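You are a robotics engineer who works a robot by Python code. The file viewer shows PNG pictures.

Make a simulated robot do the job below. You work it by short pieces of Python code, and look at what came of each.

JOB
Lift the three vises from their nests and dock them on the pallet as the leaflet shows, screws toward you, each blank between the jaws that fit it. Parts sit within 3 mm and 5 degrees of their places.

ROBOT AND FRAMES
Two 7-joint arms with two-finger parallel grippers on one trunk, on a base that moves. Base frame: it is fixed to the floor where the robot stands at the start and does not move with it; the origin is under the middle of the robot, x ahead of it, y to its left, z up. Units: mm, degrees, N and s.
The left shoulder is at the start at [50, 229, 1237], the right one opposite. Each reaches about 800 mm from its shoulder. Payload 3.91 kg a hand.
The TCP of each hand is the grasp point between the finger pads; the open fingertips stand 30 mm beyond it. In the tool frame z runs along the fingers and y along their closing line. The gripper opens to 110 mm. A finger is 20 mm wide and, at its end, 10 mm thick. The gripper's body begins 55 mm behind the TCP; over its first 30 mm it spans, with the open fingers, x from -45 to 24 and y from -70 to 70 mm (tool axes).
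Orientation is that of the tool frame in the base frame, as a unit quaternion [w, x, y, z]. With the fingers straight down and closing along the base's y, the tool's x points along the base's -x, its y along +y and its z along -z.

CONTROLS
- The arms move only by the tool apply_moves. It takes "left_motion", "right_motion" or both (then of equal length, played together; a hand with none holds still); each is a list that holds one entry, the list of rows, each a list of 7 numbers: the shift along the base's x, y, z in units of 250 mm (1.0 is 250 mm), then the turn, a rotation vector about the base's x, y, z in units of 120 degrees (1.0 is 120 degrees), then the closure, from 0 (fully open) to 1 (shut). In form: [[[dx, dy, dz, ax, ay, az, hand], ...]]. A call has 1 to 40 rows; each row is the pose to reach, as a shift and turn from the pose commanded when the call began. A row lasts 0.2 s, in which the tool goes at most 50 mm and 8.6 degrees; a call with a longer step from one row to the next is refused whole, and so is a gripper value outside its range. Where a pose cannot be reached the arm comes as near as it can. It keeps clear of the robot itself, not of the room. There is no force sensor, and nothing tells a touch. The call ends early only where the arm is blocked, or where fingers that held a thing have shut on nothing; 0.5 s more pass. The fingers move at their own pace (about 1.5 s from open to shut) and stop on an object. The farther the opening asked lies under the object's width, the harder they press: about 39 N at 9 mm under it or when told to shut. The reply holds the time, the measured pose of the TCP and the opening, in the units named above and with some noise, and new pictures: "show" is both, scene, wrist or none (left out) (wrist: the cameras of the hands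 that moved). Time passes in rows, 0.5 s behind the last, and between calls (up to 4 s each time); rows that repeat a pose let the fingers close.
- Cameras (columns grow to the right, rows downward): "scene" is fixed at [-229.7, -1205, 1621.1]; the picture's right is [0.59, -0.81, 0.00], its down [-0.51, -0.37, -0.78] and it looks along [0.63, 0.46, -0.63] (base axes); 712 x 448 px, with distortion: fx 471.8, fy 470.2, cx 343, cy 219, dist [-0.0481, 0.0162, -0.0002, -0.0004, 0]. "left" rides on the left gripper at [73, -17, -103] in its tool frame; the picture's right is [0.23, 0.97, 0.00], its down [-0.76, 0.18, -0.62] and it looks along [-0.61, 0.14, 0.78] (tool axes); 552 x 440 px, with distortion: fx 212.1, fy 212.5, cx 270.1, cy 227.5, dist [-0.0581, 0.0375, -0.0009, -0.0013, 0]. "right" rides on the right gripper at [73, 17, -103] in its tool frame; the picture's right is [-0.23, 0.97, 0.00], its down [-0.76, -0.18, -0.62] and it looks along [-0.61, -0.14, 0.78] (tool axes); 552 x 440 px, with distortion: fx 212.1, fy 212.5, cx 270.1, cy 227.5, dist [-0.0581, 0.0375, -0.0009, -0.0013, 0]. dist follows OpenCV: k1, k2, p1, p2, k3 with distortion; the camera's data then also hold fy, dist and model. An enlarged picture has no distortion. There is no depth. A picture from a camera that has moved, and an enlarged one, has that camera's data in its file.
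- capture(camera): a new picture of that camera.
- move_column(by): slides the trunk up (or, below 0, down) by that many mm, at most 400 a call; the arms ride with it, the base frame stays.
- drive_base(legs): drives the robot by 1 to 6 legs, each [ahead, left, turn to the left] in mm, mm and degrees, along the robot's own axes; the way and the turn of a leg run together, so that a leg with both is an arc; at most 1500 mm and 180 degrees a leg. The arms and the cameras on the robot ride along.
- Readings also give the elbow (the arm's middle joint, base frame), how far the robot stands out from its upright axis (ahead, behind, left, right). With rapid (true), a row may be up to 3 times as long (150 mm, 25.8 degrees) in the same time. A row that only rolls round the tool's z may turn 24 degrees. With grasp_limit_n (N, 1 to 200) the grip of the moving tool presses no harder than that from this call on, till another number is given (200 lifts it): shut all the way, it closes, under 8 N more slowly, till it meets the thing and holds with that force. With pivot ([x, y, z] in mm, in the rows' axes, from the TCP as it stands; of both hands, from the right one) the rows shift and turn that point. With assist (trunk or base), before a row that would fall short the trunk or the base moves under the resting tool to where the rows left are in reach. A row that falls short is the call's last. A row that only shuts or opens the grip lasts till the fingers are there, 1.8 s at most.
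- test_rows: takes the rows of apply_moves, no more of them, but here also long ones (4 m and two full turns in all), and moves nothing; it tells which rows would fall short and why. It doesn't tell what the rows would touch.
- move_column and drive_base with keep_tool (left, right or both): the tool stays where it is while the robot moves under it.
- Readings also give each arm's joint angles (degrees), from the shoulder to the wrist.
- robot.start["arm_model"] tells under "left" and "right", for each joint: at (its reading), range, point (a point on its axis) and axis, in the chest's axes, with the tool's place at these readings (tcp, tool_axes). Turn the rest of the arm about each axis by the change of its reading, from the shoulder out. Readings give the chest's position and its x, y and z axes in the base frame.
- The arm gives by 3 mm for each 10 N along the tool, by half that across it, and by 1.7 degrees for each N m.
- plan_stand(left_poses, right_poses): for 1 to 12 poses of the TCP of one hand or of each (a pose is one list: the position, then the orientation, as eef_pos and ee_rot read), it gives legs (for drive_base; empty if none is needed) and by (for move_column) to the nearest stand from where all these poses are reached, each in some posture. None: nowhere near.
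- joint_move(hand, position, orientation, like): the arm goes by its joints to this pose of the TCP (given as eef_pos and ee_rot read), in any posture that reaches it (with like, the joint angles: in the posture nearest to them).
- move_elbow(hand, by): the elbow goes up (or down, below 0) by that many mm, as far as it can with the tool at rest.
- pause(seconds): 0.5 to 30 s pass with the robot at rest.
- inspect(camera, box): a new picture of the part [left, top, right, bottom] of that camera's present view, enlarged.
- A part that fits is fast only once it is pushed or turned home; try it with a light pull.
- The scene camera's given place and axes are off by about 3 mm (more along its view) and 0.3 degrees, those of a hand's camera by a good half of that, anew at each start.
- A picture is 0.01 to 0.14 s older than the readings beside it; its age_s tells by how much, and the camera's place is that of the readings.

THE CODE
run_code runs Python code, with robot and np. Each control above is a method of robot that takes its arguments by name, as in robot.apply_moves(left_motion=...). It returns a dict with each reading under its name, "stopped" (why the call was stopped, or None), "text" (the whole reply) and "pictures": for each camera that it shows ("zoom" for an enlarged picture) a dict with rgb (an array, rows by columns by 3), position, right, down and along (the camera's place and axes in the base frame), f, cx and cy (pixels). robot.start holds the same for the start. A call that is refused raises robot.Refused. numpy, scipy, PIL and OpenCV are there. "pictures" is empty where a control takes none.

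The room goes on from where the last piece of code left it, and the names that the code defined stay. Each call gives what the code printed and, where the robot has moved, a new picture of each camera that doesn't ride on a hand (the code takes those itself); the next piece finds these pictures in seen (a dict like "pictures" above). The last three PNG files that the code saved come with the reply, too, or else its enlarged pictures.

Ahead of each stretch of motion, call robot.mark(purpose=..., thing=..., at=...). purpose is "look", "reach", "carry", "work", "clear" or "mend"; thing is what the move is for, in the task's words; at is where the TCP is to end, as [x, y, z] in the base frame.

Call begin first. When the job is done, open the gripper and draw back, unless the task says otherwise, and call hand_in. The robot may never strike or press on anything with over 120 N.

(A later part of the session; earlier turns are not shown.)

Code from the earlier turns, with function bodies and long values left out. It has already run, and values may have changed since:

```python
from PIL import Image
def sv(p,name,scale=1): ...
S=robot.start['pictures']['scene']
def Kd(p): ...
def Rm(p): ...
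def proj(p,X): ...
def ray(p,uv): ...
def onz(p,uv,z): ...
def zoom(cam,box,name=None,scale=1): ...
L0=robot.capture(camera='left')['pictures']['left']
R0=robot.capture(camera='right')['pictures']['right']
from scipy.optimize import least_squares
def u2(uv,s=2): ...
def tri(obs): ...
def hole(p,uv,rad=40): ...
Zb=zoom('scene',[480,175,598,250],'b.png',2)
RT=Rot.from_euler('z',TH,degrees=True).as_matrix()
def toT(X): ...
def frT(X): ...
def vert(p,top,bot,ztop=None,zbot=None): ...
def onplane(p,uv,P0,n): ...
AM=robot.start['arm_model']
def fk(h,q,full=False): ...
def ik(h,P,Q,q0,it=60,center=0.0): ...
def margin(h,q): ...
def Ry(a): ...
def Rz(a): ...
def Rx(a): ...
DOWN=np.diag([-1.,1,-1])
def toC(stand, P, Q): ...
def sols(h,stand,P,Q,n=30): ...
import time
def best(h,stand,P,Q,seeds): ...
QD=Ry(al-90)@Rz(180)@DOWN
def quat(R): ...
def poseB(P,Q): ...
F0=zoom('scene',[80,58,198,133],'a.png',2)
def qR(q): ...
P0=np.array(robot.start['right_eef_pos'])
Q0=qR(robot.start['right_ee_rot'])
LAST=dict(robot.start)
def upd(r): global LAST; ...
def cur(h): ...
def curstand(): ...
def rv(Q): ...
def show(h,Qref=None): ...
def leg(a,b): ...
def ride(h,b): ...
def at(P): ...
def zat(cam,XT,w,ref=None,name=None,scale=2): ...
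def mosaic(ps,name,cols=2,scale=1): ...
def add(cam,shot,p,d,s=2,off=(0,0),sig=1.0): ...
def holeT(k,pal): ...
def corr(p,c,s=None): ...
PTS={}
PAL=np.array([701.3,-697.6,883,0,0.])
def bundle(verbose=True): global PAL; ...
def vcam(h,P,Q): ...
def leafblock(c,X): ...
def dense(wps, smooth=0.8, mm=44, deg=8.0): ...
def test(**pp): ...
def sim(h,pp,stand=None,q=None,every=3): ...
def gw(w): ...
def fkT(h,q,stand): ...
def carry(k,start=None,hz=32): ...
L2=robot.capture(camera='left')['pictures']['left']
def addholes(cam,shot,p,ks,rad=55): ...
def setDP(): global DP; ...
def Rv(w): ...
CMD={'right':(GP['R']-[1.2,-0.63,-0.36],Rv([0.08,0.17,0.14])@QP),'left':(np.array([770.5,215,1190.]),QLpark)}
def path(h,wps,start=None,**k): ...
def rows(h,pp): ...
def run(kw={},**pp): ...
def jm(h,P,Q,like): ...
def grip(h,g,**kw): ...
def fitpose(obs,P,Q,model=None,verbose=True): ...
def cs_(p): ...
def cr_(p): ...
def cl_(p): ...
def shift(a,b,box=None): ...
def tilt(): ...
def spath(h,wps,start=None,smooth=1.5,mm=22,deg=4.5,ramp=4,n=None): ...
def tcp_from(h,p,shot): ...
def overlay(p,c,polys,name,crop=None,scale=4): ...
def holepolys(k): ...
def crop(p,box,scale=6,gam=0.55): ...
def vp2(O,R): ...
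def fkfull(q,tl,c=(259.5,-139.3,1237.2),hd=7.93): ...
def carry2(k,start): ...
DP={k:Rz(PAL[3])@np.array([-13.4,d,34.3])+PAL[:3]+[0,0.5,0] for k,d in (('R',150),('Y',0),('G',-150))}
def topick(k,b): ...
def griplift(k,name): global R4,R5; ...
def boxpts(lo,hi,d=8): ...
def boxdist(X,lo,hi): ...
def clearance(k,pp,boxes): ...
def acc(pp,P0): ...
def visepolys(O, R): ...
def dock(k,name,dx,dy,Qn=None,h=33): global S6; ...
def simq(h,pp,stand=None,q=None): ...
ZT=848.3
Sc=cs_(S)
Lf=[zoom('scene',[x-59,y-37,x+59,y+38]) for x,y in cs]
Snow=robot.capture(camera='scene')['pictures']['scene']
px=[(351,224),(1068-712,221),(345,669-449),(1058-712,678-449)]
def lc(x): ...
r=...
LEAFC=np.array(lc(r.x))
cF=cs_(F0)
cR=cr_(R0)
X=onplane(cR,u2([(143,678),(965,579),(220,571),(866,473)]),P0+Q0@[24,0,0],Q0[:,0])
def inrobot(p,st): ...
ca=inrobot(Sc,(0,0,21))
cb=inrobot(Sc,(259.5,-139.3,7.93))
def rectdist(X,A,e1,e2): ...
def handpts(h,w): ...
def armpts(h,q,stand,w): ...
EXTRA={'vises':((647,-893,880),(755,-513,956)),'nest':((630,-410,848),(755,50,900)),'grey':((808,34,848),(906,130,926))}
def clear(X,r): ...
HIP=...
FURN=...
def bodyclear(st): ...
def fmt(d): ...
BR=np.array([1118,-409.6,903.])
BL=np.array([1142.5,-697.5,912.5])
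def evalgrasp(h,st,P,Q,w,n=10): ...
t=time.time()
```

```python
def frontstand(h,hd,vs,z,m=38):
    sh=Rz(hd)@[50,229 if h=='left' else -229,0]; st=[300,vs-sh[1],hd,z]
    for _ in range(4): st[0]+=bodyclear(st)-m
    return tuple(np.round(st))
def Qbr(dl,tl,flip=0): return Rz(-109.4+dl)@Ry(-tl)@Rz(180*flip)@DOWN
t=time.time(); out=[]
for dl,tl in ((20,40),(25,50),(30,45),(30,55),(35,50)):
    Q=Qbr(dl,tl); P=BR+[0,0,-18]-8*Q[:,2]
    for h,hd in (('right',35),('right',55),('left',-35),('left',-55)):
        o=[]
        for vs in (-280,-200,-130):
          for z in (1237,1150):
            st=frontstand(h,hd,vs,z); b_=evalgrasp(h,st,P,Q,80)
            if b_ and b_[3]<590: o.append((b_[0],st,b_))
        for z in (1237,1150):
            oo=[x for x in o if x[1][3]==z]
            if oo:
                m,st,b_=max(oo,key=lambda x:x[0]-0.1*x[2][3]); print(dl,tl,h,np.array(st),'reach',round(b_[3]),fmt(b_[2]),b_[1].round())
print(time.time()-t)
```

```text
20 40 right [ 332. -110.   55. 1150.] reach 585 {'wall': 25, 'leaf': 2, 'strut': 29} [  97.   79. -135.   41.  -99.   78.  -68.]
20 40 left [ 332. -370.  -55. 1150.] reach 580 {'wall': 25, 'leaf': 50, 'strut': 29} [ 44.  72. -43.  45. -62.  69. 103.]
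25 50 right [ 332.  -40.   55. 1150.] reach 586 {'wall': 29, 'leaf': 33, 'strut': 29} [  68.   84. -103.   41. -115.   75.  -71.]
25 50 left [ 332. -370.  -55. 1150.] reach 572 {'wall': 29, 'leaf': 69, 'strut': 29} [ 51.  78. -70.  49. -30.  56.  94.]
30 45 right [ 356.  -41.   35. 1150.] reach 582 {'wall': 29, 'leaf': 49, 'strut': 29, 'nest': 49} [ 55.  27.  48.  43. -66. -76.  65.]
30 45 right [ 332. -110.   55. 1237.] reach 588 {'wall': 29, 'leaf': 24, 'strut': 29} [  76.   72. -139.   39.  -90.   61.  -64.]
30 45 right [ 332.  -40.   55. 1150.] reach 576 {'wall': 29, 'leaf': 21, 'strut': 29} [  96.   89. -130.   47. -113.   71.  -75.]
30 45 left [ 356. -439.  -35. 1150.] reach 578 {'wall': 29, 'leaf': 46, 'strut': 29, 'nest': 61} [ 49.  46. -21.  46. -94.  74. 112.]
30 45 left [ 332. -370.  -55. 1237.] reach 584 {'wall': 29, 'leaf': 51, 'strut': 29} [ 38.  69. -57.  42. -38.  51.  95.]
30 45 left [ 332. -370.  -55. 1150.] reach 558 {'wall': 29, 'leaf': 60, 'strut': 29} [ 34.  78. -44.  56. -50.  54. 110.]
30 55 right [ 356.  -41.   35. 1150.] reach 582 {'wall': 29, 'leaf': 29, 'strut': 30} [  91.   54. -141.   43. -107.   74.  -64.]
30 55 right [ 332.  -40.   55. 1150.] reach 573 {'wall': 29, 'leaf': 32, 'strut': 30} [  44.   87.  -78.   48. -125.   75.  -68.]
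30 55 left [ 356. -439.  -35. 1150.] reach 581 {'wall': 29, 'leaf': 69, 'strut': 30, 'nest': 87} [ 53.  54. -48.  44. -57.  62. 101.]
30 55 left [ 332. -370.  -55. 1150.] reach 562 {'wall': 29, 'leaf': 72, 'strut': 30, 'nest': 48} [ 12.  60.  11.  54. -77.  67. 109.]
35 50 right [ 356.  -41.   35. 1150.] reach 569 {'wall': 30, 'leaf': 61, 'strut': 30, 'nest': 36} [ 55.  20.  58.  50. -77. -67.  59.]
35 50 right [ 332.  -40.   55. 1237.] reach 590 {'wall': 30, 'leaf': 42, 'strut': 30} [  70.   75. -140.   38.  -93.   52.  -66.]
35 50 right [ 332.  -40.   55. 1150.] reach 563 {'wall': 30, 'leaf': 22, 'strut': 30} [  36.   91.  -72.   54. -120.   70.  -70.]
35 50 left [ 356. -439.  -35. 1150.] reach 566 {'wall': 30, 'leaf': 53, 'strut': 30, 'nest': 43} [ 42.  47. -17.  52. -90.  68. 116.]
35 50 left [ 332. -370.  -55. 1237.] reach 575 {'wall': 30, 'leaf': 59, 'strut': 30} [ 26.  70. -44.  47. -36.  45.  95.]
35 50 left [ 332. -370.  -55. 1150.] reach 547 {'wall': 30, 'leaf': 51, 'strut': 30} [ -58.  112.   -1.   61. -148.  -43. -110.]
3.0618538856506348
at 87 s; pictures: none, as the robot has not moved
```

```python
def family(h,st,P,Q,w,n=60,mm=3):
    rg=np.array(AM[h]['range']); rs=np.random.RandomState(2); o=[]
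    for _ in range(n):
        q,e=ik(h,*toC(st,P,Q),rg[:,0]+rs.rand(7)*(rg[:,1]-rg[:,0]),it=50)
        if e<0.5 and margin(h,q)>mm:
            c=clear(*armpts(h,q,st,w)); o.append((q,c,fkT(h,q,st)[2][3]))
    return sorted(o,key=lambda x:(x[0][5]>0,x[0][1]>90,x[2][2]))
Q=Qbr(28,52,1); P=BR+[0,0,-13]-4*Q[:,2]*[1,1,0]
for st in [frontstand('right',42,-140,1150)]:
    print(st,np.linalg.norm(toC(st,P-190*Q[:,2],Q)[0]-[50,-229,0]))
    for q,c,e in family('right',st,P,Q,76,70): print(q.round(),e.round(),fmt(c))
print('blue')
for tl in (45,55,65):
    Q=Rz(31)@Ry(-tl)@Rz(180)@DOWN; P=BL+[0,0,-17]-10*Q[:,2]*[1,1,0]
    for h,hd in (('right',20),('right',40),('right',55),('left',-20),('left',-40)):
        for z in (1237,1150):
            o=[]
            for vs in (-950,-1020,-1090,-1160):
                st=frontstand(h,hd,vs,z); b_=evalgrasp(h,st,P,Q,100)
                if b_ and b_[3]<590: o.append((b_[0],st,b_))
            if o:
                m,st,b_=max(o,key=lambda x:min(x[2][2]['leaf'],40)-0.1*x[2][3]); print(tl,h,np.array(st),'reach',round(b_[3]),fmt(b_[2]),b_[1].round())
```

```text
31, 'leaf': 33, 'strut': 31, 'table': 13, 'nest': 67}
[ 38.  63. -24.  39.  12. -84. -87.] [ 797. -272. 1046.] {'wall': 31, 'leaf': 28, 'strut': 31, 'table': 13, 'nest': 86}
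[ 40.  65. -30.  39.  16. -84. -85.] [ 798. -275. 1052.] {'wall': 31, 'leaf': 27, 'strut': 31, 'table': 13, 'nest': 92}
[ 46.  68. -47.  39.  27. -83. -82.] [ 802. -280. 1069.] {'wall': 31, 'leaf': 26, 'strut': 31, 'table': 13, 'nest': 109}
[  73.   33.  102.   39. -134.  -51. -107.] [ 837. -120. 1074.] {'wall': 31, 'leaf': 78, 'strut': 31, 'table': 13}
[ 49.  69. -54.  39.  31. -82. -80.] [ 803. -280. 1075.] {'wall': 31, 'leaf': 26, 'strut': 31, 'table': 13, 'nest': 115}
[ 51.  69. -59.  39.  33. -81. -79.] [ 804. -281. 1079.] {'wall': 31, 'leaf': 26, 'strut': 31, 'table': 13, 'nest': 120}
[ 54.  70. -66.  39.  37. -81. -78.] [ 805. -280. 1085.] {'wall': 31, 'leaf': 26, 'strut': 31, 'table': 13}
[ 57.  70. -70.  39.  39. -80. -78.] [ 806. -280. 1088.] {'wall': 31, 'leaf': 27, 'strut': 31, 'table': 13}
[  78.   34.  111.   39. -148.  -48. -103.] [ 841. -122. 1091.] {'wall': 31, 'leaf': 78, 'strut': 31, 'table': 13}
[ 66.  71. -88.  39.  48. -78. -75.] [ 810. -278. 1101.] {'wall': 31, 'leaf': 28, 'strut': 31, 'table': 13}
[  72.   71. -100.   39.   54.  -76.  -74.] [ 813. -275. 1109.] {'wall': 31, 'leaf': 30, 'strut': 31, 'table': 13}
[  82.   69. -120.   39.   64.  -73.  -72.] [ 818. -268. 1123.] {'wall': 31, 'leaf': 33, 'strut': 31, 'table': 13}
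[  83.   69. -122.   39.   65.  -73.  -72.] [ 819. -267. 1125.] {'wall': 31, 'leaf': 34, 'strut': 31, 'table': 13}
[  86.   68. -128.   39.   68.  -71.  -71.] [ 820. -264. 1129.] {'wall': 31, 'leaf': 35, 'strut': 31, 'table': 13}
[  90.   67. -138.   39.   74.  -69.  -70.] [ 823. -258. 1135.] {'wall': 31, 'leaf': 38, 'strut': 31, 'table': 13}
[ 42.  43.  37.  39. 130.  77.  72.] [ 801. -195.  997.] {'wall': 31, 'leaf': 60, 'strut': 31, 'table': 13, 'nest': 42}
[ 43.  42.  39.  39. 128.  77.  72.] [ 802. -192.  997.] {'wall': 31, 'leaf': 61, 'strut': 31, 'table': 13, 'nest': 42}
[ 41.  44.  33.  39. 136.  79.  74.] [ 799. -204.  998.] {'wall': 31, 'leaf': 56, 'strut': 31, 'table': 13, 'nest': 41}
[ 38.  47.  24.  39. 146.  81.  77.] [ 797. -219. 1001.] {'wall': 31, 'leaf': 50, 'strut': 31, 'table': 13, 'nest': 43}
[ 47.  39.  50.  39. 116.  73.  69.] [ 807. -173. 1001.] {'wall': 31, 'leaf': 66, 'strut': 31, 'table': 13, 'nest': 47}
[ 47.  39.  50.  39. 115.  73.  69.] [ 807. -172. 1001.] {'wall': 31, 'leaf': 67, 'strut': 31, 'table': 13, 'nest': 48}
[ 36.  52.  10.  39. 160.  84.  82.] [ 795. -240. 1010.] {'wall': 31, 'leaf': 41, 'strut': 31, 'table': 13, 'nest': 51}
[57. 34. 71. 39. 89. 63. 67.] [ 819. -139. 1022.] {'wall': 31, 'leaf': 76, 'strut': 31, 'table': 13, 'nest': 72}
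[58. 34. 73. 39. 87. 63. 67.] [ 820. -137. 1024.] {'wall': 31, 'leaf': 76, 'strut': 31, 'table': 13, 'nest': 74}
[61. 33. 78. 39. 80. 60. 67.] [ 824. -132. 1032.] {'wall': 31, 'leaf': 78, 'strut': 31, 'table': 13, 'nest': 83}
[66. 33. 89. 39. 66. 56. 69.] [ 830. -123. 1050.] {'wall': 31, 'leaf': 78, 'strut': 31, 'table': 13, 'nest': 101}
[  42.   66.  -36.   39. -160.   84.   96.] [ 799. -277. 1058.] {'wall': 31, 'leaf': 27, 'strut': 31, 'table': 13, 'nest': 98}
[  42.   66.  -36.   39. -160.   84.   96.] [ 799. -277. 1059.] {'wall': 31, 'leaf': 27, 'strut': 31, 'table': 13, 'nest': 99}
[70. 33. 96. 39. 55. 53. 71.] [ 834. -120. 1063.] {'wall': 31, 'leaf': 78, 'strut': 31, 'table': 13, 'nest': 115}
[ 75.  33. 105.  39.  42.  50.  74.] [ 838. -120. 1079.] {'wall': 31, 'leaf': 78, 'strut': 31, 'table': 13}
[ 79.  35. 114.  39.  27.  47.  79.] [ 842. -123. 1097.] {'wall': 31, 'leaf': 78, 'strut': 31, 'table': 13}
[  86.   69. -127.   39. -112.   72.  109.] [ 820. -265. 1128.] {'wall': 31, 'leaf': 35, 'strut': 31, 'table': 13}
[  89.   67. -137.   39. -107.   70.  110.] [ 823. -259. 1134.] {'wall': 31, 'leaf': 38, 'strut': 31, 'table': 13}
[  90.   67. -137.   39. -107.   70.  110.] [ 823. -259. 1134.] {'wall': 31, 'leaf': 38, 'strut': 31, 'table': 13}
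blue
45 right [ 387. -752.   20. 1237.] reach 578 {'wall': 10, 'leaf': 3, 'strut': 32, 'vises': 113} [  66.   23.  -81.   45. -123.   31.   24.]
45 right [ 387. -752.   20. 1150.] reach 553 {'wall': 10, 'leaf': 13, 'strut': 32, 'vises': 89} [  73.   29.  -81.   58. -122.   41.   28.]
45 right [ 348. -807.   40. 1237.] reach 560 {'wall': 10, 'leaf': 10, 'strut': 32, 'vises': 111} [  53.   43.  -61.   55. -134.   36.   29.]
45 right [ 348. -877.   40. 1150.] reach 561 {'wall': 10, 'leaf': 17, 'strut': 32, 'vises': 56} [  57.   31.  -40.   54. -146.   53.   22.]
45 right [ 332. -860.   55. 1237.] reach 547 {'wall': 10, 'leaf': 12, 'strut': 32} [  45.   58.  -57.   61. -134.   34.   40.]
45 right [ 332. -860.   55. 1150.] reach 520 {'wall': 10, 'leaf': 15, 'strut': 32} [  78.   68.  -97.   71. -122.   35.   48.]
45 left [  654. -1358.   -20.  1237.] reach 503 {'wall': 10, 'leaf': -25, 'strut': 32} [ 25. 101. -91.  77. -34. -11. -11.]
45 left [  654. -1358.   -20.  1150.] reach 474 {'wall': 10, 'leaf': -16, 'strut': 32} [ -1. 116. -72.  86. -56. -12.  22.]
45 left [  491. -1303.   -40.  1237.] reach 560 {'wall': 10, 'leaf': -17, 'strut': 32} [  72.  100. -139.   55.  -68.   -2.   34.]
45 left [  405. -1233.   -40.  1150.] reach 550 {'wall': 10, 'leaf': -20, 'strut': 32} [-23. 107. -53.  59. -53.   4.  38.]
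55 right [ 387. -752.   20. 1237.] reach 568 {'wall': 10, 'leaf': 12, 'strut': 31, 'vises': 102} [  62.   26.  -81.   51. -144.   21.   43.]
55 right [ 387. -752.   20. 1150.] reach 538 {'wall': 10, 'leaf': 19, 'strut': 31, 'vises': 61} [  61.   30.  -63.   64. -142.   37.   30.]
55 right [ 348. -807.   40. 1237.] reach 550 {'wall': 10, 'leaf': 14, 'strut': 31, 'vises': 45} [  36.   34.  -26.   59. -154.   33.   19.]
55 right [ 348. -807.   40. 1150.] reach 519 {'wall': 10, 'leaf': 21, 'strut': 31, 'vises': 55} [  43.   44.  -35.   71. -148.   43.   28.]
55 right [ 332. -860.   55. 1237.] reach 537 {'wall': 10, 'leaf': 17, 'strut': 31, 'vises': 84} [  26.   50.  -24.   65. -156.   32.   37.]
55 right [ 332. -860.   55. 1150.] reach 505 {'wall': 10, 'leaf': 23, 'strut': 31, 'vises': 117} [  46.   68.  -56.   76. -146.   36.   54.]
55 left [  654. -1358.   -20.  1237.] reach 497 {'wall': 10, 'leaf': 4, 'strut': 32, 'vises': 23} [ -34.   39.   51.   79. -139.   31.   11.]
55 left [  654. -1358.   -20.  1150.] reach 462 {'wall': 10, 'leaf': -15, 'strut': 32, 'vises': 53} [ 112.  127. -121.   89. -137.   28.   42.]
55 left [  491. -1303.   -40.  1237.] reach 550 {'wall': 10, 'leaf': 1, 'strut': 32} [ -3.  94. -86.  59. -40. -23.  25.]
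55 left [  491. -1303.   -40.  1150.] reach 520 {'wall': 10, 'leaf': -1, 'strut': 32} [ 10. 109. -93.  71. -41. -19.  23.]
65 right [ 387. -752.   20. 1237.] reach 565 {'wall': 9, 'leaf': 17, 'strut': 25, 'vises': 13} [  41.   16.  -33.   52. -156.   20.    9.]
65 right [ 387. -752.   20. 1150.] reach 530 {'wall': 9, 'leaf': 20, 'strut': 25} [  90.   29. -128.   67.   -3.  -21.  -59.]
65 right [ 348. -807.   40. 1237.] reach 547 {'wall': 9, 'leaf': 20, 'strut': 25} [  72.   46. -113.   60.  -19.  -24.  -52.]
65 right [ 348. -807.   40. 1150.] reach 511 {'wall': 9, 'leaf': 22, 'strut': 25} [  93.   50. -132.   74.   -3.  -26.  -57.]
65 right [ 332. -860.   55. 1237.] reach 535 {'wall': 9, 'leaf': 20, 'strut': 25} [  73.   60. -119.   65.  -19.  -29.  -44.]
65 right [ 332. -860.   55. 1150.] reach 498 {'wall': 9, 'leaf': 24, 'strut': 25} [  98.   66. -137.   78.   -3.  -29.  -57.]
65 left [  654. -1358.   -20.  1237.] reach 498 {'wall': 9, 'leaf': 24, 'strut': 25, 'vises': 21} [ -20.   27.   60.   79. -136.   28.  -15.]
65 left [  654. -1358.   -20.  1150.] reach 458 {'wall': 9, 'leaf': -2, 'strut': 25} [  1. 111. -78.  90. -39. -41.   4.]
65 left [  491. -1303.   -40.  1237.] reach 548 {'wall': 9, 'leaf': 15, 'strut': 25, 'vises': 12} [ 153.  142. -117.   60. -148.   19.   10.]
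65 left [  491. -1303.   -40.  1150.] reach 513 {'wall': 9, 'leaf': 8, 'strut': 25} [  9. 106. -95.  73. -31. -34.  14.]
at 87 s; pictures: none, as the robot has not moved
```

```python
GY=(PTS['Gb']+PTS['Gd'])/2; d=PTS['Gd']-PTS['Ga']; gaz=np.degrees(np.arctan2(d[1],d[0])); print(GY,gaz,np.linalg.norm(d))
def Qlean(az,tl): return Rz(az)@Ry(-tl)@Rz(180)@DOWN
QG=Qlean(gaz,50); PG=GY+[0,0,-18]-4*Rz(gaz)[:,0]
def simc(h,pp,stand=None,q=None,every=3,skip=()):
    stand=stand or curstand(); q=np.array(LAST[h+'_joint angles']) if q is None else q; mins={}
    for i,(P,Q,g) in enumerate(pp):
        q,e=ik(h,*toC(stand,P,Q),q); c=clear(*armpts(h,q,stand,110*(1-g)))
        for k,v in c.items(): mins[k]=min(mins.get(k,1e9),v)
        if i%every==0 or i==len(pp)-1 or e>0.5: print(i,P.round(),q.round(),'m',round(margin(h,q)),'e',round(e,1),'elb',fkT(h,q,stand)[2][3].round(),{k:round(v) for k,v in c.items() if v<60 and k not in skip})
    print('min',fmt(mins)); return q
b=DP['G']
pp=path('right',[(b+[-20,0,90],QD),([700,-790,1030],Qlean(3,72)),([790,-350,1040],Qlean(30,55),gw(75)),(PG-110*QG[:,2]+[0,0,25],QG,gw(70)),(PG-45*QG[:,2]+[0,0,8],QG,gw(66)),(PG,QG,gw(56))],smooth=0.7,mm=42,deg=7.5)
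print(len(pp)); qg=simc('right',pp,every=2); test(right=pp)
```

```text
[857.26  81.7  925.82] 44.01235314466318 102.74401273240379
28
0 [ 686. -852.  932.] [  41.   82. -119.   44.   82.   63. -138.] m 28 e 0.0 elb [ 413. -657. 1187.] {'table': 49, 'vises': 0}
2 [ 679. -837. 1003.] [  54.  100. -110.   64.   60.   48. -136.] m 36 e 0.0 elb [ 349. -669. 1254.] {'vises': 30}
4 [ 704. -765. 1029.] [  55.  108.  -99.   84.   51.   32. -137.] m 35 e 0.0 elb [ 319. -667. 1279.] {'vises': 49}
6 [ 721. -685. 1032.] [  56.  109.  -95.   98.   51.   20. -142.] m 30 e 0.0 elb [ 311. -665. 1283.] {'vises': 55}
8 [ 738. -605. 1034.] [  62.  108.  -94.  109.   54.    8. -149.] m 23 e 0.0 elb [ 316. -667. 1272.] {'vises': 56}
10 [ 754. -524. 1036.] [  84.  103. -107.  117.   52.   -8. -151.] m 21 e 0.0 elb [ 332. -670. 1237.] {}
12 [ 771. -444. 1038.] [  95.   93. -115.  121.   41.  -19. -137.] m 23 e 0.0 elb [ 384. -667. 1229.] {}
14 [ 786. -363. 1039.] [  96.   80. -115.  122.   36.  -26. -126.] m 22 e 0.0 elb [ 453. -649. 1237.] {}
16 [ 791. -282. 1033.] [  93.   66. -112.  121.   30.  -34. -115.] m 23 e 0.0 elb [ 520. -613. 1237.] {}
18 [ 792. -200. 1025.] [  90.   52. -109.  118.   28.  -40. -109.] m 26 e 0.0 elb [ 577. -560. 1230.] {}
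20 [ 792. -118. 1017.] [  88.   37. -107.  110.   30.  -44. -107.] m 34 e 0.0 elb [ 620. -493. 1223.] {}
22 [ 793.  -37. 1009.] [  87.   23. -106.  100.   34.  -45. -107.] m 41 e 0.0 elb [ 645. -419. 1218.] {}
24 [810.  34. 978.] [  84.    9. -107.   82.   37.  -39. -111.] m 32 e 0.0 elb [ 648. -346. 1198.] {'grey': 27}
26 [845.  70. 921.] [  77.   -3. -110.   58.   42.  -28. -118.] m 20 e 0.0 elb [ 632. -285. 1162.] {'table': 43, 'nest': 29, 'grey': 0}
27 [854.  79. 908.] [  75.   -6. -112.   50.   46.  -25. -122.] m 17 e 0.0 elb [ 624. -266. 1154.] {'table': 30, 'nest': 29, 'grey': 0}
min {'leaf': 114, 'table': 30, 'vises': 0, 'nest': 29, 'grey': 0}
every row is in reach
at 87 s; pictures: scene
```

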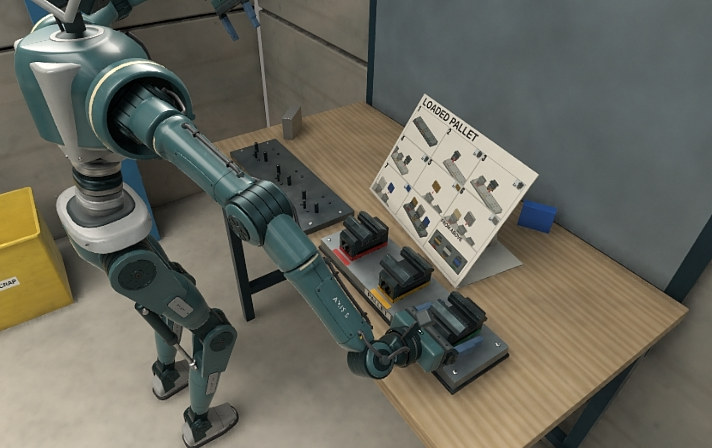

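```python
robot.mark(purpose='reach',thing='grey blank',at=at(PG))
run(right=pp)
R14=robot.capture(camera='right')['pictures']['right']; sv(R14,'a.png',2)
SG=zat('scene',DP['G']+[10,0,10],118,name='b.png')
L4=zat('left',PG,200,name='c.png')
```

```text
right T [857.29  80.79 907.8 ] ('roterr', array([-0.1 ,  0.07,  0.02])) w 55.6 q [  71.2   -5.9 -102.3   48.8   44.1  -27.9 -130.7] elbow [ 622. -267. 1133.] stand [ 259.26 -139.35    7.93 1237.5 ] t 92.8
   off aim [ 2.9   1.87 -0.02]
["right joints allow a turn about the tool's z of: [210.0, -90.0]"]
at 93 s; pictures: scene, a.png, b.png, c.png
```

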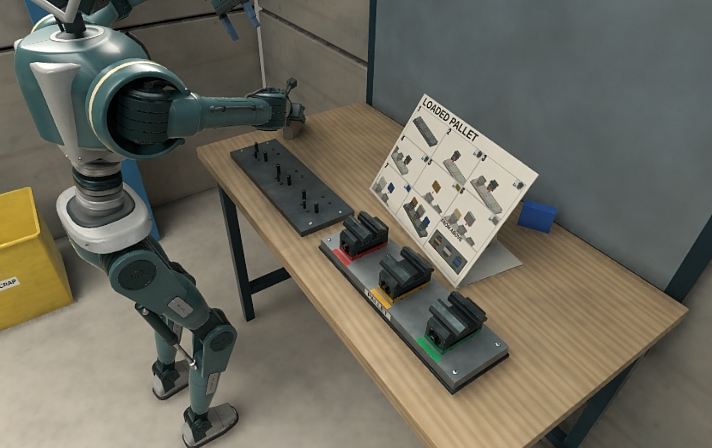

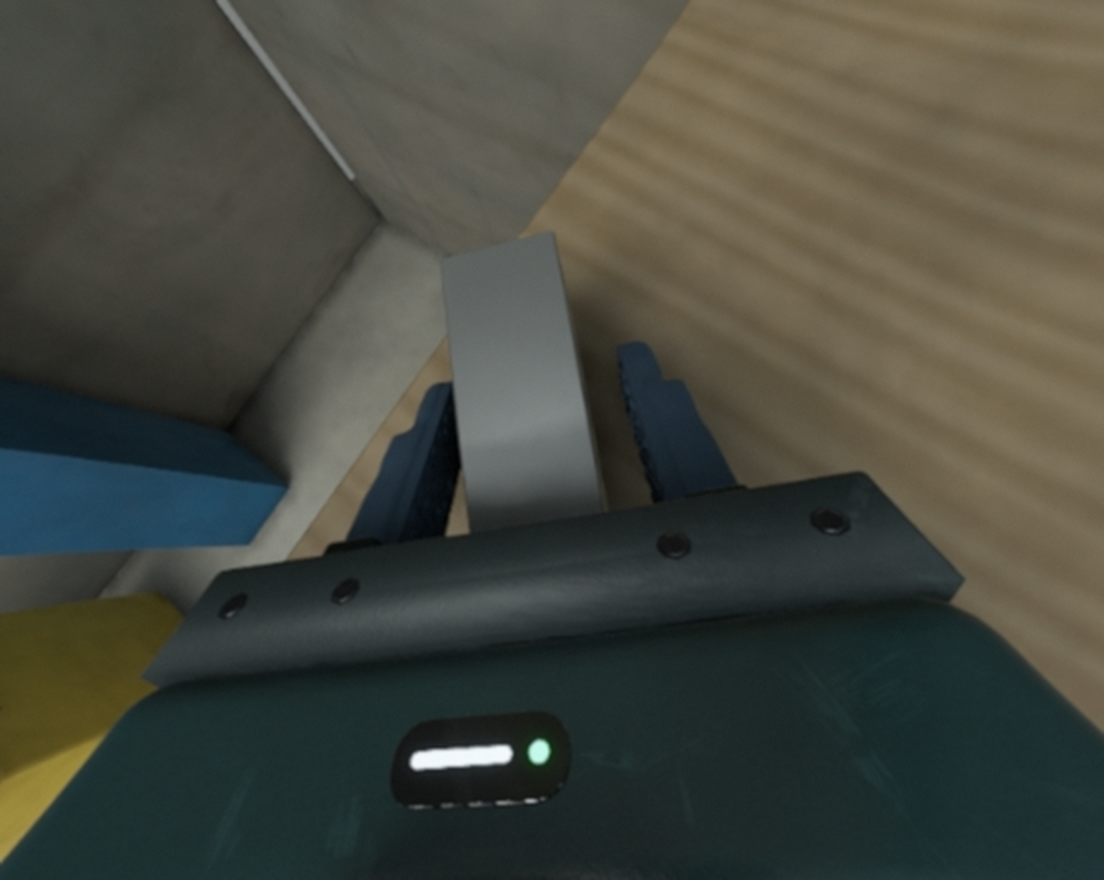

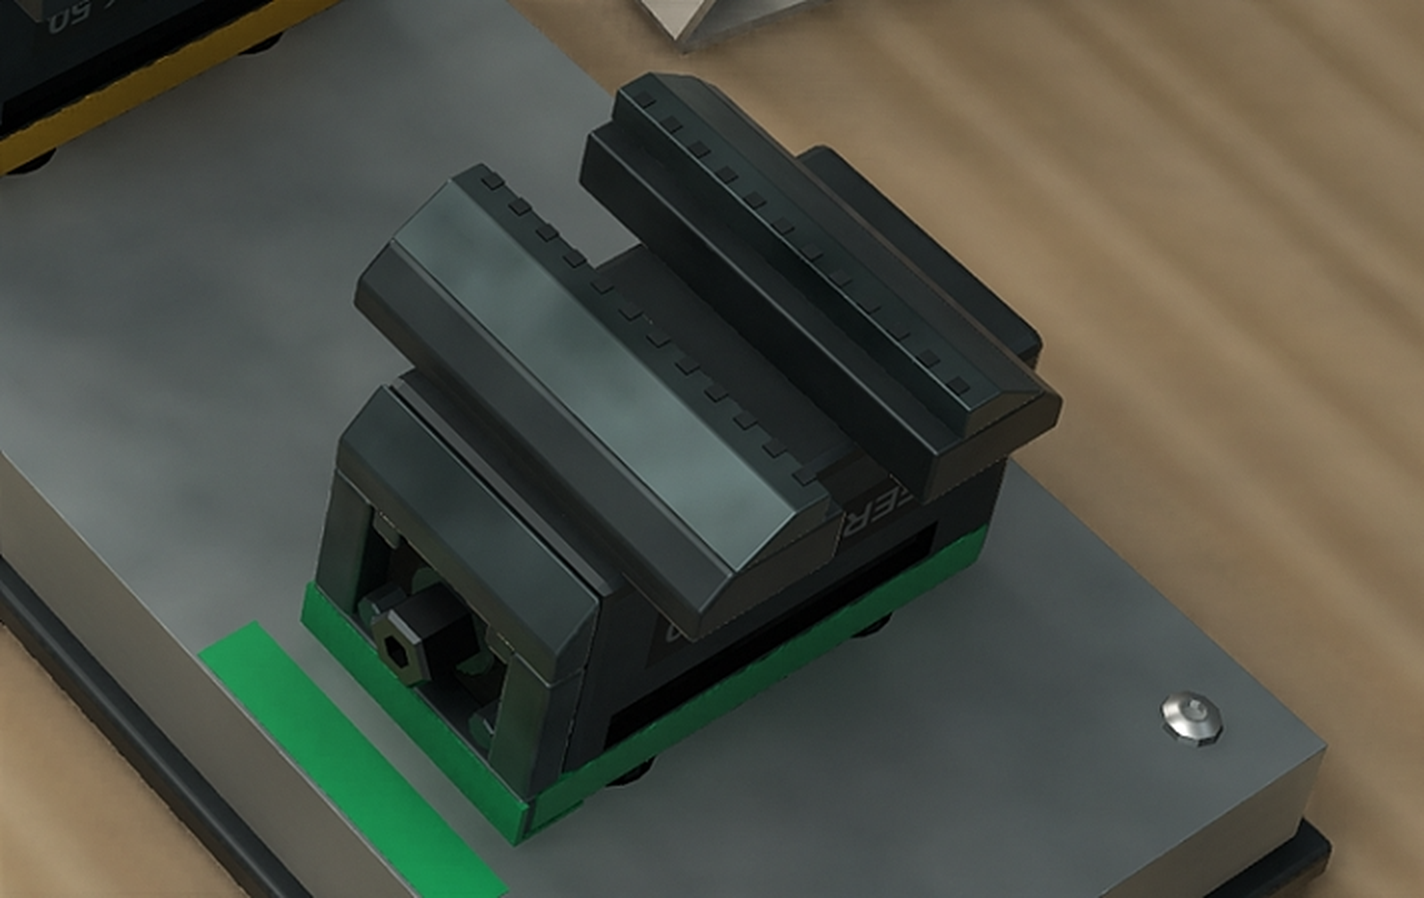

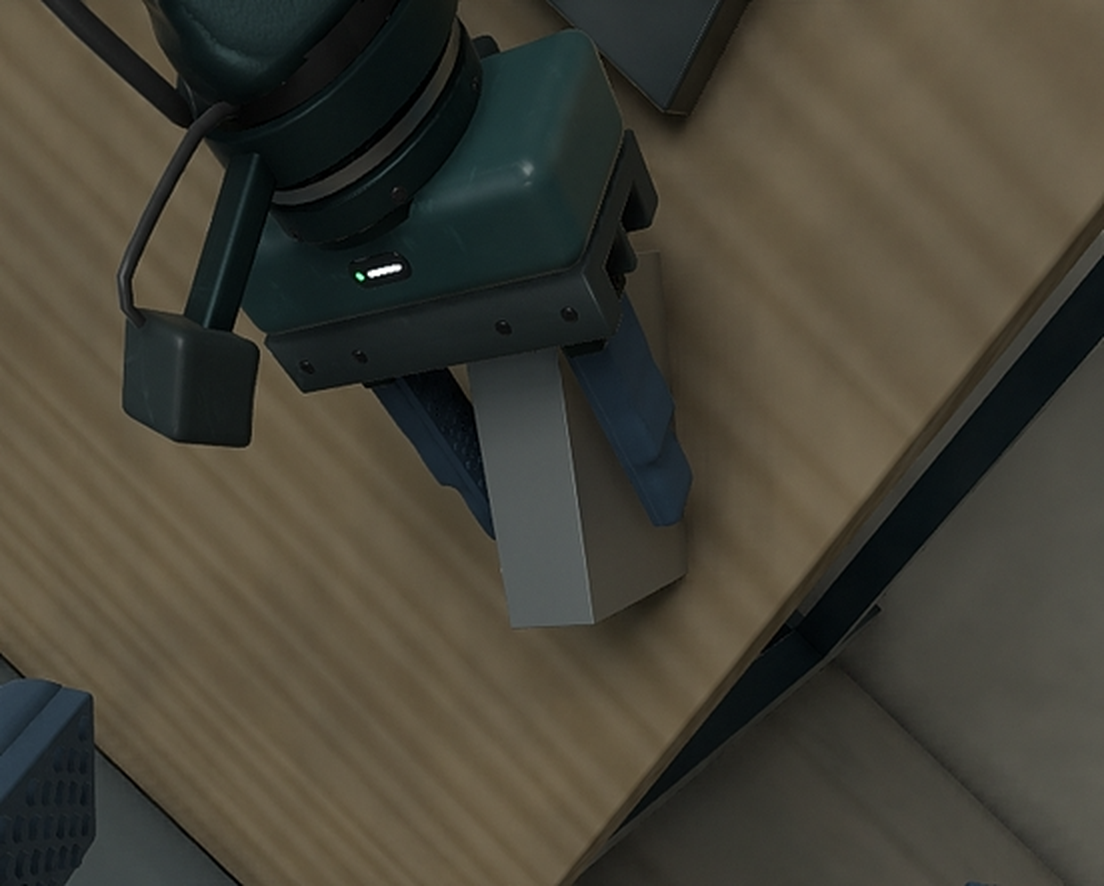

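```python
grip('right',1.0); Gg=cur('right')
Rg0=zoom('right',[170,100,380,280]); Lg0=zat('left',PG,160)
SEAT={k:Rz(PAL[3])@[0,d,67.4]+PAL[:3] for k,d in (('R',150),('Y',0),('G',-150))}
robot.mark(purpose='carry',thing='grey blank',at=at(SEAT['Y']+[0,0,59]))
p0=CMD['right'][0].copy()
run(right=[(p0+[0,0,d],QG,1) for d in (1.5,4,7,11,16,21,25)]); print('tilt',tilt())
Rg1=zoom('right',[170,100,380,280]); Lg1=zat('left',PG,160)
mosaic([Rg0,Rg1,Lg0,Lg1],'a.png',2,1.5)
```

```text
right T [855.41  80.93 908.7 ] ('roterr', array([-0.1 ,  0.07,  0.02])) w 34.0 q [  71.2   -5.9 -102.3   48.9   43.9  -27.9 -130.5] elbow [ 622. -267. 1133.] stand [ 259.13 -139.29    7.93 1237.5 ] t 93.8
   off aim [1.03 2.01 0.88]
["right joints allow a turn about the tool's z of: [210.0, -90.0]"]
right T [854.15  79.48 931.3 ] ('roterr', array([-0.12,  0.11, -0.  ])) w 34.0 q [  73.9   -3.7 -101.3   54.1   44.4  -31.1 -129.6] elbow [ 629. -280. 1149.] stand [ 259.81 -139.67    7.93 1238.  ] t 95.6
   off aim [-0.24  0.56 -1.52]
["right joints allow a turn about the tool's z of: [220.0, -90.0]"]
tilt [0.75 0.29]
a.png tile 552 443
at 96 s; pictures: scene, a.png
```

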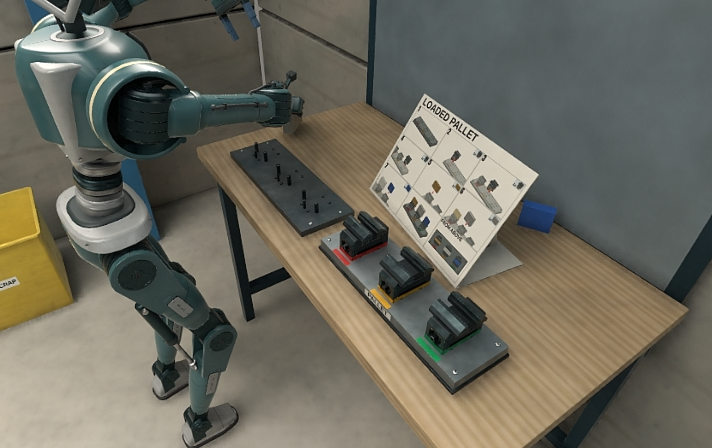

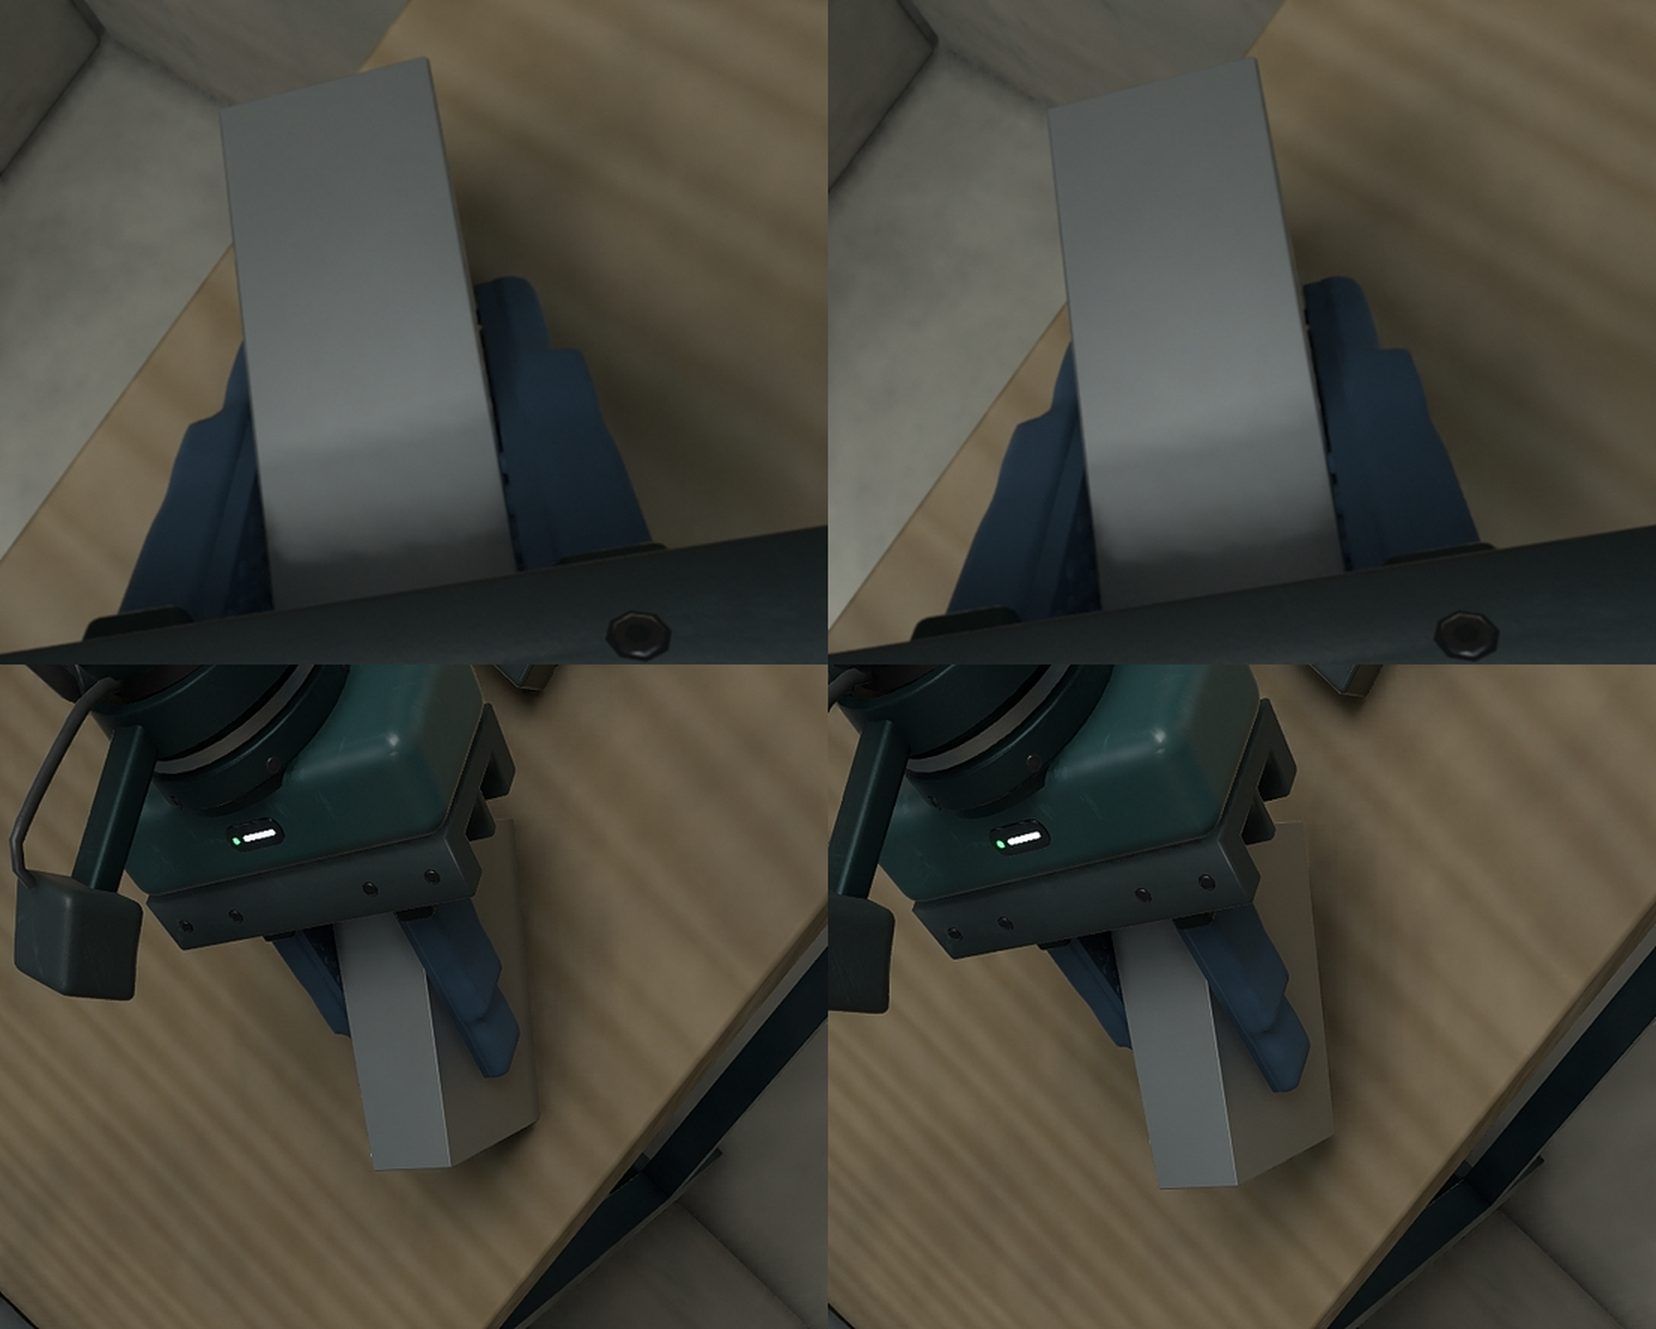

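```python
EXTRA.pop('grey')
for dl,tl in ((20,48),(25,50)):
  Q=Qlean(-109.4+dl,tl); P=BR+[0,0,-13]-4*Q[:,2]*[1,1,0]
  for hd in (-40,-50):
    for z in (1150,1110):
      st=frontstand('left',hd,-270,z,42)
      q,e=ik('left',*toC(st,P,Q),[70,60,-80,44,-40,55,-85])
      print(dl,tl,np.array(st),'reach',np.linalg.norm(toC(st,P-190*Q[:,2],Q)[0]-[50,229,0]).round(),q.round(),round(e,1),fmt(clear(*armpts('left',q,st,70))))
S2=frontstand('left',-48,-270,1127,42); print(S2)
QB=Qlean(-109.4+22,50); PB=BR+[0,0,-13]-4*QB[:,2]*[1,1,0]
def xfer(P,Q,a,b):
    p,q=toC(a,P,Q); return Rz(b[2])@p+[b[0],b[1],b[3]],Rz(b[2])@q
st0=curstand()
Lpre=(np.array([990,-240,1040.]),Qlean(-75,50))
Ln=xfer(*Lpre,S2,st0); print(Ln[0])
S3=(280,-630,0,1127)
Rhov=(np.array([680,-760,1070.]),Qlean(85,50)); Rn=xfer(*Rhov,S3,st0); print(Rn[0],xfer(*Rhov,S3,S2)[0])
pr=spath('right',[(CMD['right'][0]+[-15,-25,70],QG),Rn],mm=36,deg=6,ramp=3)
pl=spath('left',[Ln],mm=36,deg=6,ramp=3,n=len(pr)); print(len(pr),len(spath('left',[Ln],mm=36,deg=6,ramp=3)))
qr=simc('right',pr); ql=simc('left',pl); test(right=pr,left=pl)
for t in np.linspace(0,1,6):
    st=np.array(st0)*(1-t)+np.array(S2)*t; st[3]=st0[3] if t<1 else S2[3]
    print(st.round(),round(bodyclear(st)),fmt(clear(*armpts('left',ql,st,70))),fmt(clear(*armpts('right',qr,st,34))))
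ap=path('left',[(PB-90*QB[:,2]+[0,0,25],QB,gw(70)),(PB,QB,gw(70))],start=Lpre,mm=30)
simc('left',ap,stand=S2,q=ql,every=2)
```

```text
20 48 [ 343. -413.  -40. 1150.] reach 603.0 [ 71.  52. -81.  27. -40.  71. -91.] 0.0 {'wall': 26, 'leaf': 50, 'strut': 31, 'table': 11}
20 48 [ 343. -413.  -40. 1110.] reach 595.0 [ 75.  56. -82.  34. -42.  71. -85.] 0.0 {'wall': 26, 'leaf': 58, 'strut': 31, 'table': 11, 'nest': 114}
20 48 [ 330. -379.  -50. 1150.] reach 594.0 [ 65.  66. -79.  35. -36.  67. -89.] 0.0 {'wall': 26, 'leaf': 59, 'strut': 31, 'table': 11}
20 48 [ 330. -379.  -50. 1110.] reach 586.0 [ 71.  69. -81.  40. -39.  67. -84.] 0.0 {'wall': 26, 'leaf': 64, 'strut': 31, 'table': 11}
25 50 [ 343. -413.  -40. 1150.] reach 591.0 [ 69.  57. -80.  37. -38.  63. -86.] 0.0 {'wall': 33, 'leaf': 60, 'strut': 33, 'table': 12}
25 50 [ 343. -413.  -40. 1110.] reach 583.0 [ 73.  61. -81.  42. -41.  63. -80.] 0.0 {'wall': 33, 'leaf': 65, 'strut': 33, 'table': 12, 'nest': 111}
25 50 [ 330. -379.  -50. 1150.] reach 583.0 [ 63.  70. -79.  43. -33.  59. -86.] 0.0 {'wall': 33, 'leaf': 64, 'strut': 32, 'table': 12}
25 50 [ 330. -379.  -50. 1110.] reach 574.0 [ 69.  73. -80.  48. -37.  60. -80.] 0.0 {'wall': 33, 'leaf': 68, 'strut': 32, 'table': 12}
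(np.float64(332.0), np.float64(-386.0), np.float64(-48.0), np.float64(1127.0))
[ 507.46  487.19 1151.  ]
[ 673.92 -213.22 1181.  ] [ 503.04 -770.24 1070.  ]
15 26
0 [853.  77. 938.] [  74.   -3. -101.   56.   44.  -32. -129.] m 20 e 0.0 elb [ 630. -286. 1151.] {'nest': 47}
3 [ 826.   32. 1009.] [  83.   12. -100.   80.   47.  -38. -129.] m 35 e 0.0 elb [ 649. -360. 1196.] {}
6 [ 780.  -41. 1066.] [  93.   29. -102.  101.   65.  -33. -146.] m 26 e 0.0 elb [ 637. -455. 1246.] {}
9 [ 733. -118. 1117.] [ 102.   49. -104.  116.   87.  -33. -172.] m 0 e 48.8 elb [ 584. -548. 1279.] {}
10 [ 717. -143. 1134.] [ 120.   51. -121.  122.   93.  -25. -172.] m 0 e 71.1 elb [ 557. -562. 1332.] {}
11 [ 702. -168. 1151.] [ 113.   57. -110.  127.   92.  -33. -172.] m 0 e 79.8 elb [ 544. -585. 1305.] {}
12 [ 687. -193. 1167.] [  78.   58.  -61.  129.   96.  -60. -172.] m 0 e 122.2 elb [ 552. -586. 1209.] {}
13 [ 677. -209. 1178.] [  64.   50.  -40.  131.   94.  -75. -172.] m 0 e 135.6 elb [ 566. -559. 1159.] {}
14 [ 674. -213. 1181.] [  57.   42.  -27.  130.   94.  -88. -172.] m 0 e 137.1 elb [ 574. -529. 1123.] {}
min {'table': 60, 'vises': 116, 'nest': 47}
0 [ 767.  219. 1189.] [  99.   55.  -82.   77.  -67.   84. -141.] m 31 e 0.0 elb [ 435.  360. 1270.] {}
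3 [ 712.  275. 1181.] [  96.   71.  -81.   87.  -61.   78. -122.] m 37 e 0.0 elb [ 356.  394. 1254.] {}
6 [ 649.  340. 1172.] [  94.   88.  -82.   93.  -54.   72. -103.] m 43 e 0.0 elb [ 263.  404. 1243.] {}
9 [ 587.  405. 1163.] [ 92. 103. -83.  96. -50.  67. -84.] m 44 e 0.0 elb [ 186.  391. 1239.] {}
12 [ 524.  470. 1154.] [ 89. 113. -83.  94. -48.  65. -63.] m 34 e 0.0 elb [ 134.  369. 1242.] {}
14 [ 507.  487. 1151.] [ 88. 115. -83.  92. -48.  65. -58.] m 32 e 0.0 elb [ 124.  364. 1245.] {}
min {}
every row is in reach
[ 260. -140.    8. 1238.] 185 {} {'vises': 116}
[ 274. -189.   -3. 1238.] 182 {} {}
[ 289. -238.  -14. 1238.] 139 {} {}
[ 303. -287.  -26. 1238.] 100 {} {}
[ 318. -337.  -37. 1238.] 67 {} {}
[ 332. -386.  -48. 1127.] 42 {'leaf': 69} {}
0 [ 999. -247. 1035.] [ 88. 113. -84.  90. -48.  64. -59.] m 34 e 0.0 elb [ 685.    3. 1133.] {'leaf': 60}
2 [1038. -277. 1014.] [ 88. 103. -87.  79. -46.  65. -65.] m 44 e 0.0 elb [ 731.  -28. 1130.] {'leaf': 35}
4 [1079. -310.  992.] [ 87.  91. -90.  64. -41.  68. -73.] m 47 e 0.0 elb [ 777.  -75. 1126.] {'leaf': 59}
6 [1112. -346.  962.] [ 84.  78. -92.  47. -36.  70. -82.] m 45 e 0.0 elb [ 814. -131. 1118.] {'wall': 38}
8 [1117. -383.  919.] [ 78.  72. -93.  43. -31.  66. -86.] m 41 e 0.0 elb [ 826. -162. 1102.] {'wall': 32, 'strut': 48, 'table': 41}
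10 [1118. -407.  890.] [ 75.  67. -93.  40. -28.  63. -88.] m 38 e 0.0 elb [ 831. -183. 1089.] {'wall': 31, 'strut': 32, 'table': 12}
min {'wall': 31, 'leaf': 35, 'strut': 32, 'table': 12}
at 96 s; pictures: scene
```

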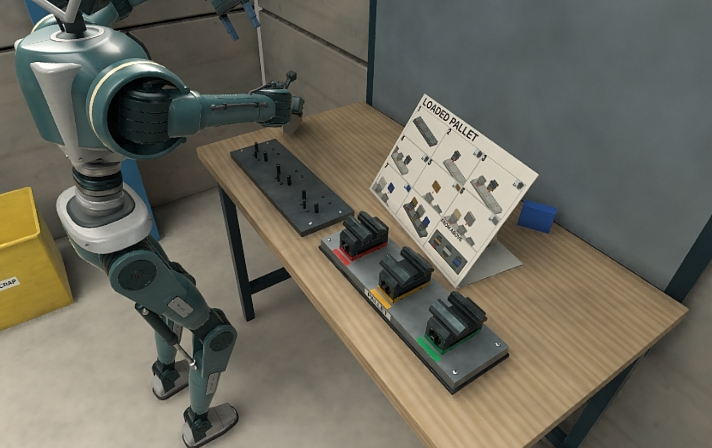

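```python
Lpre=(np.array([990,-222,1040.]),Qlean(-75,50)); Ln=xfer(*Lpre,S2,st0)
for hv in [(680,-760,1070),(690,-790,1060)]:
  for azf in (70,85):
    Rhov=(np.array(hv,float),Qlean(azf,50)); Rn=xfer(*Rhov,S3,st0)
    for az,tl in ((60,65),(65,75),(70,82),(80,75)):
        pr=spath('right',[(CMD['right'][0]+[-15,-25,60],Qlean(48,55)),((CMD['right'][0]*.4+Rn[0]*.6),Qlean(az,tl)),Rn],mm=36,deg=6,ramp=3,smooth=1.0)
        qs,em=simq('right',pr); print(hv,azf,az,tl,len(pr),round(em,1),round(min(margin('right',q) for q in qs)),np.abs(np.diff(qs,axis=0)).max().round(),qs[-1].round())
```

```text
(680, -760, 1070) 70 60 65 15 112.1 0 70.0 [  41.   53.  -17.  131.   88.  -78. -172.]
(680, -760, 1070) 70 65 75 15 85.6 0 40.0 [  59.   65.  -40.  131.   94.  -64. -172.]
(680, -760, 1070) 70 70 82 16 0.0 1 53.0 [ 150.   56. -146.  127.  -35.   27.  -41.]
(680, -760, 1070) 70 80 75 16 0.0 1 36.0 [ 149.   57. -145.  127.  -36.   28.  -40.]
(680, -760, 1070) 85 60 65 16 0.0 1 65.0 [ 146.   52. -146.  118.  -15.   40.  -70.]
(680, -760, 1070) 85 65 75 17 0.0 3 35.0 [ 144.   54. -144.  118.  -19.   40.  -67.]
(680, -760, 1070) 85 70 82 17 0.0 1 20.0 [ 146.   52. -146.  118.  -15.   40.  -70.]
(680, -760, 1070) 85 80 75 16 0.0 3 20.0 [ 145.   53. -144.  118.  -18.   40.  -68.]
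(690, -790, 1060) 70 60 65 16 95.8 0 45.0 [  58.   62.  -36.  131.   95.  -70. -172.]
(690, -790, 1060) 70 65 75 16 0.0 3 69.0 [ 146.   63. -144.  124.  -40.   34.  -42.]
(690, -790, 1060) 70 70 82 16 0.0 0 37.0 [ 148.   62. -146.  124.  -38.   33.  -44.]
(690, -790, 1060) 70 80 75 16 0.0 3 34.0 [ 146.   63. -144.  124.  -40.   34.  -42.]
(690, -790, 1060) 85 60 65 17 169.1 0 22.0 [ 143.   52. -147.  137.   86.  -10. -172.]
(690, -790, 1060) 85 65 75 17 0.0 0 20.0 [ 144.   57. -147.  115.  -19.   44.  -72.]
(690, -790, 1060) 85 70 82 17 0.0 3 19.0 [ 142.   58. -144.  115.  -22.   45.  -69.]
(690, -790, 1060) 85 80 75 16 0.0 1 19.0 [ 144.   57. -146.  115.  -20.   44.  -71.]
at 96 s; pictures: none, as the robot has not moved
```

```python
Rhov=(np.array([680,-780,1070.]),Qlean(85,50)); Rn=xfer(*Rhov,S3,st0)
def jpath(h,qa,qb,st,n=8): return [fkT(h,qa+(qb-qa)*t,st)[:2] for t in np.linspace(0,1,n+1)[1:-1]]
Pl=CMD['right'][0]+[-10,-20,55]
qa,_=ik('right',*toC(st0,Pl,QG),LAST['right_joint angles'])
for seed in ([85,60,-85,120,-55,60,-50],[60,55,-55,120,-70,70,-50],[110,60,-110,120,-40,50,-50]):
    qb,e=ik('right',*toC(st0,*Rn),seed); print(qb.round(),e)
    pr=spath('right',[(Pl,QG)]+jpath('right',qa,qb,st0)+[Rn],mm=36,deg=6,ramp=3,smooth=0.8,n=22)
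    qs,em=simq('right',pr); print(round(em,1),round(min(margin('right',q) for q in qs)),np.abs(np.diff(qs,axis=0)).max().round(),qs[-1].round(),[p[0].round().tolist() for p in pr[::4]],[round(np.degrees(np.arccos((p[1]@QG.T)[2,2].clip(-1,1)))) for p in pr[::3]])
```

```text
[ 92.  68. -80. 118. -53.  60. -40.] 0.001780402882816441
0.0 1 13.0 [ 147.   56. -146.  118.  -19.   43.  -69.] [[854.0, 77.0, 938.0], [862.0, 46.0, 1040.0], [856.0, 9.0, 1137.0], [790.0, -60.0, 1211.0], [713.0, -150.0, 1210.0], [678.0, -229.0, 1182.0]] [0, 7, 23, 34, 37, 26, 10, 0]
[ 66.  63. -48. 118. -63.  70. -33.] 0.001385114734171224
0.0 1 8.0 [ 146.   57. -146.  118.  -19.   43.  -68.] [[853.0, 77.0, 939.0], [854.0, 57.0, 1047.0], [838.0, 25.0, 1153.0], [761.0, -58.0, 1234.0], [694.0, -153.0, 1217.0], [677.0, -229.0, 1183.0]] [0, 11, 30, 45, 47, 31, 11, 0]
[ 117.   67. -109.  118.  -43.   53.  -48.] 0.0004698831824321815
0.0 0 14.0 [ 146.   56. -146.  118.  -19.   43.  -69.] [[854.0, 77.0, 937.0], [863.0, 43.0, 1032.0], [868.0, 1.0, 1127.0], [813.0, -65.0, 1195.0], [736.0, -148.0, 1204.0], [679.0, -229.0, 1182.0]] [0, 4, 18, 27, 28, 21, 8, 0]
at 96 s; pictures: none, as the robot has not moved
```

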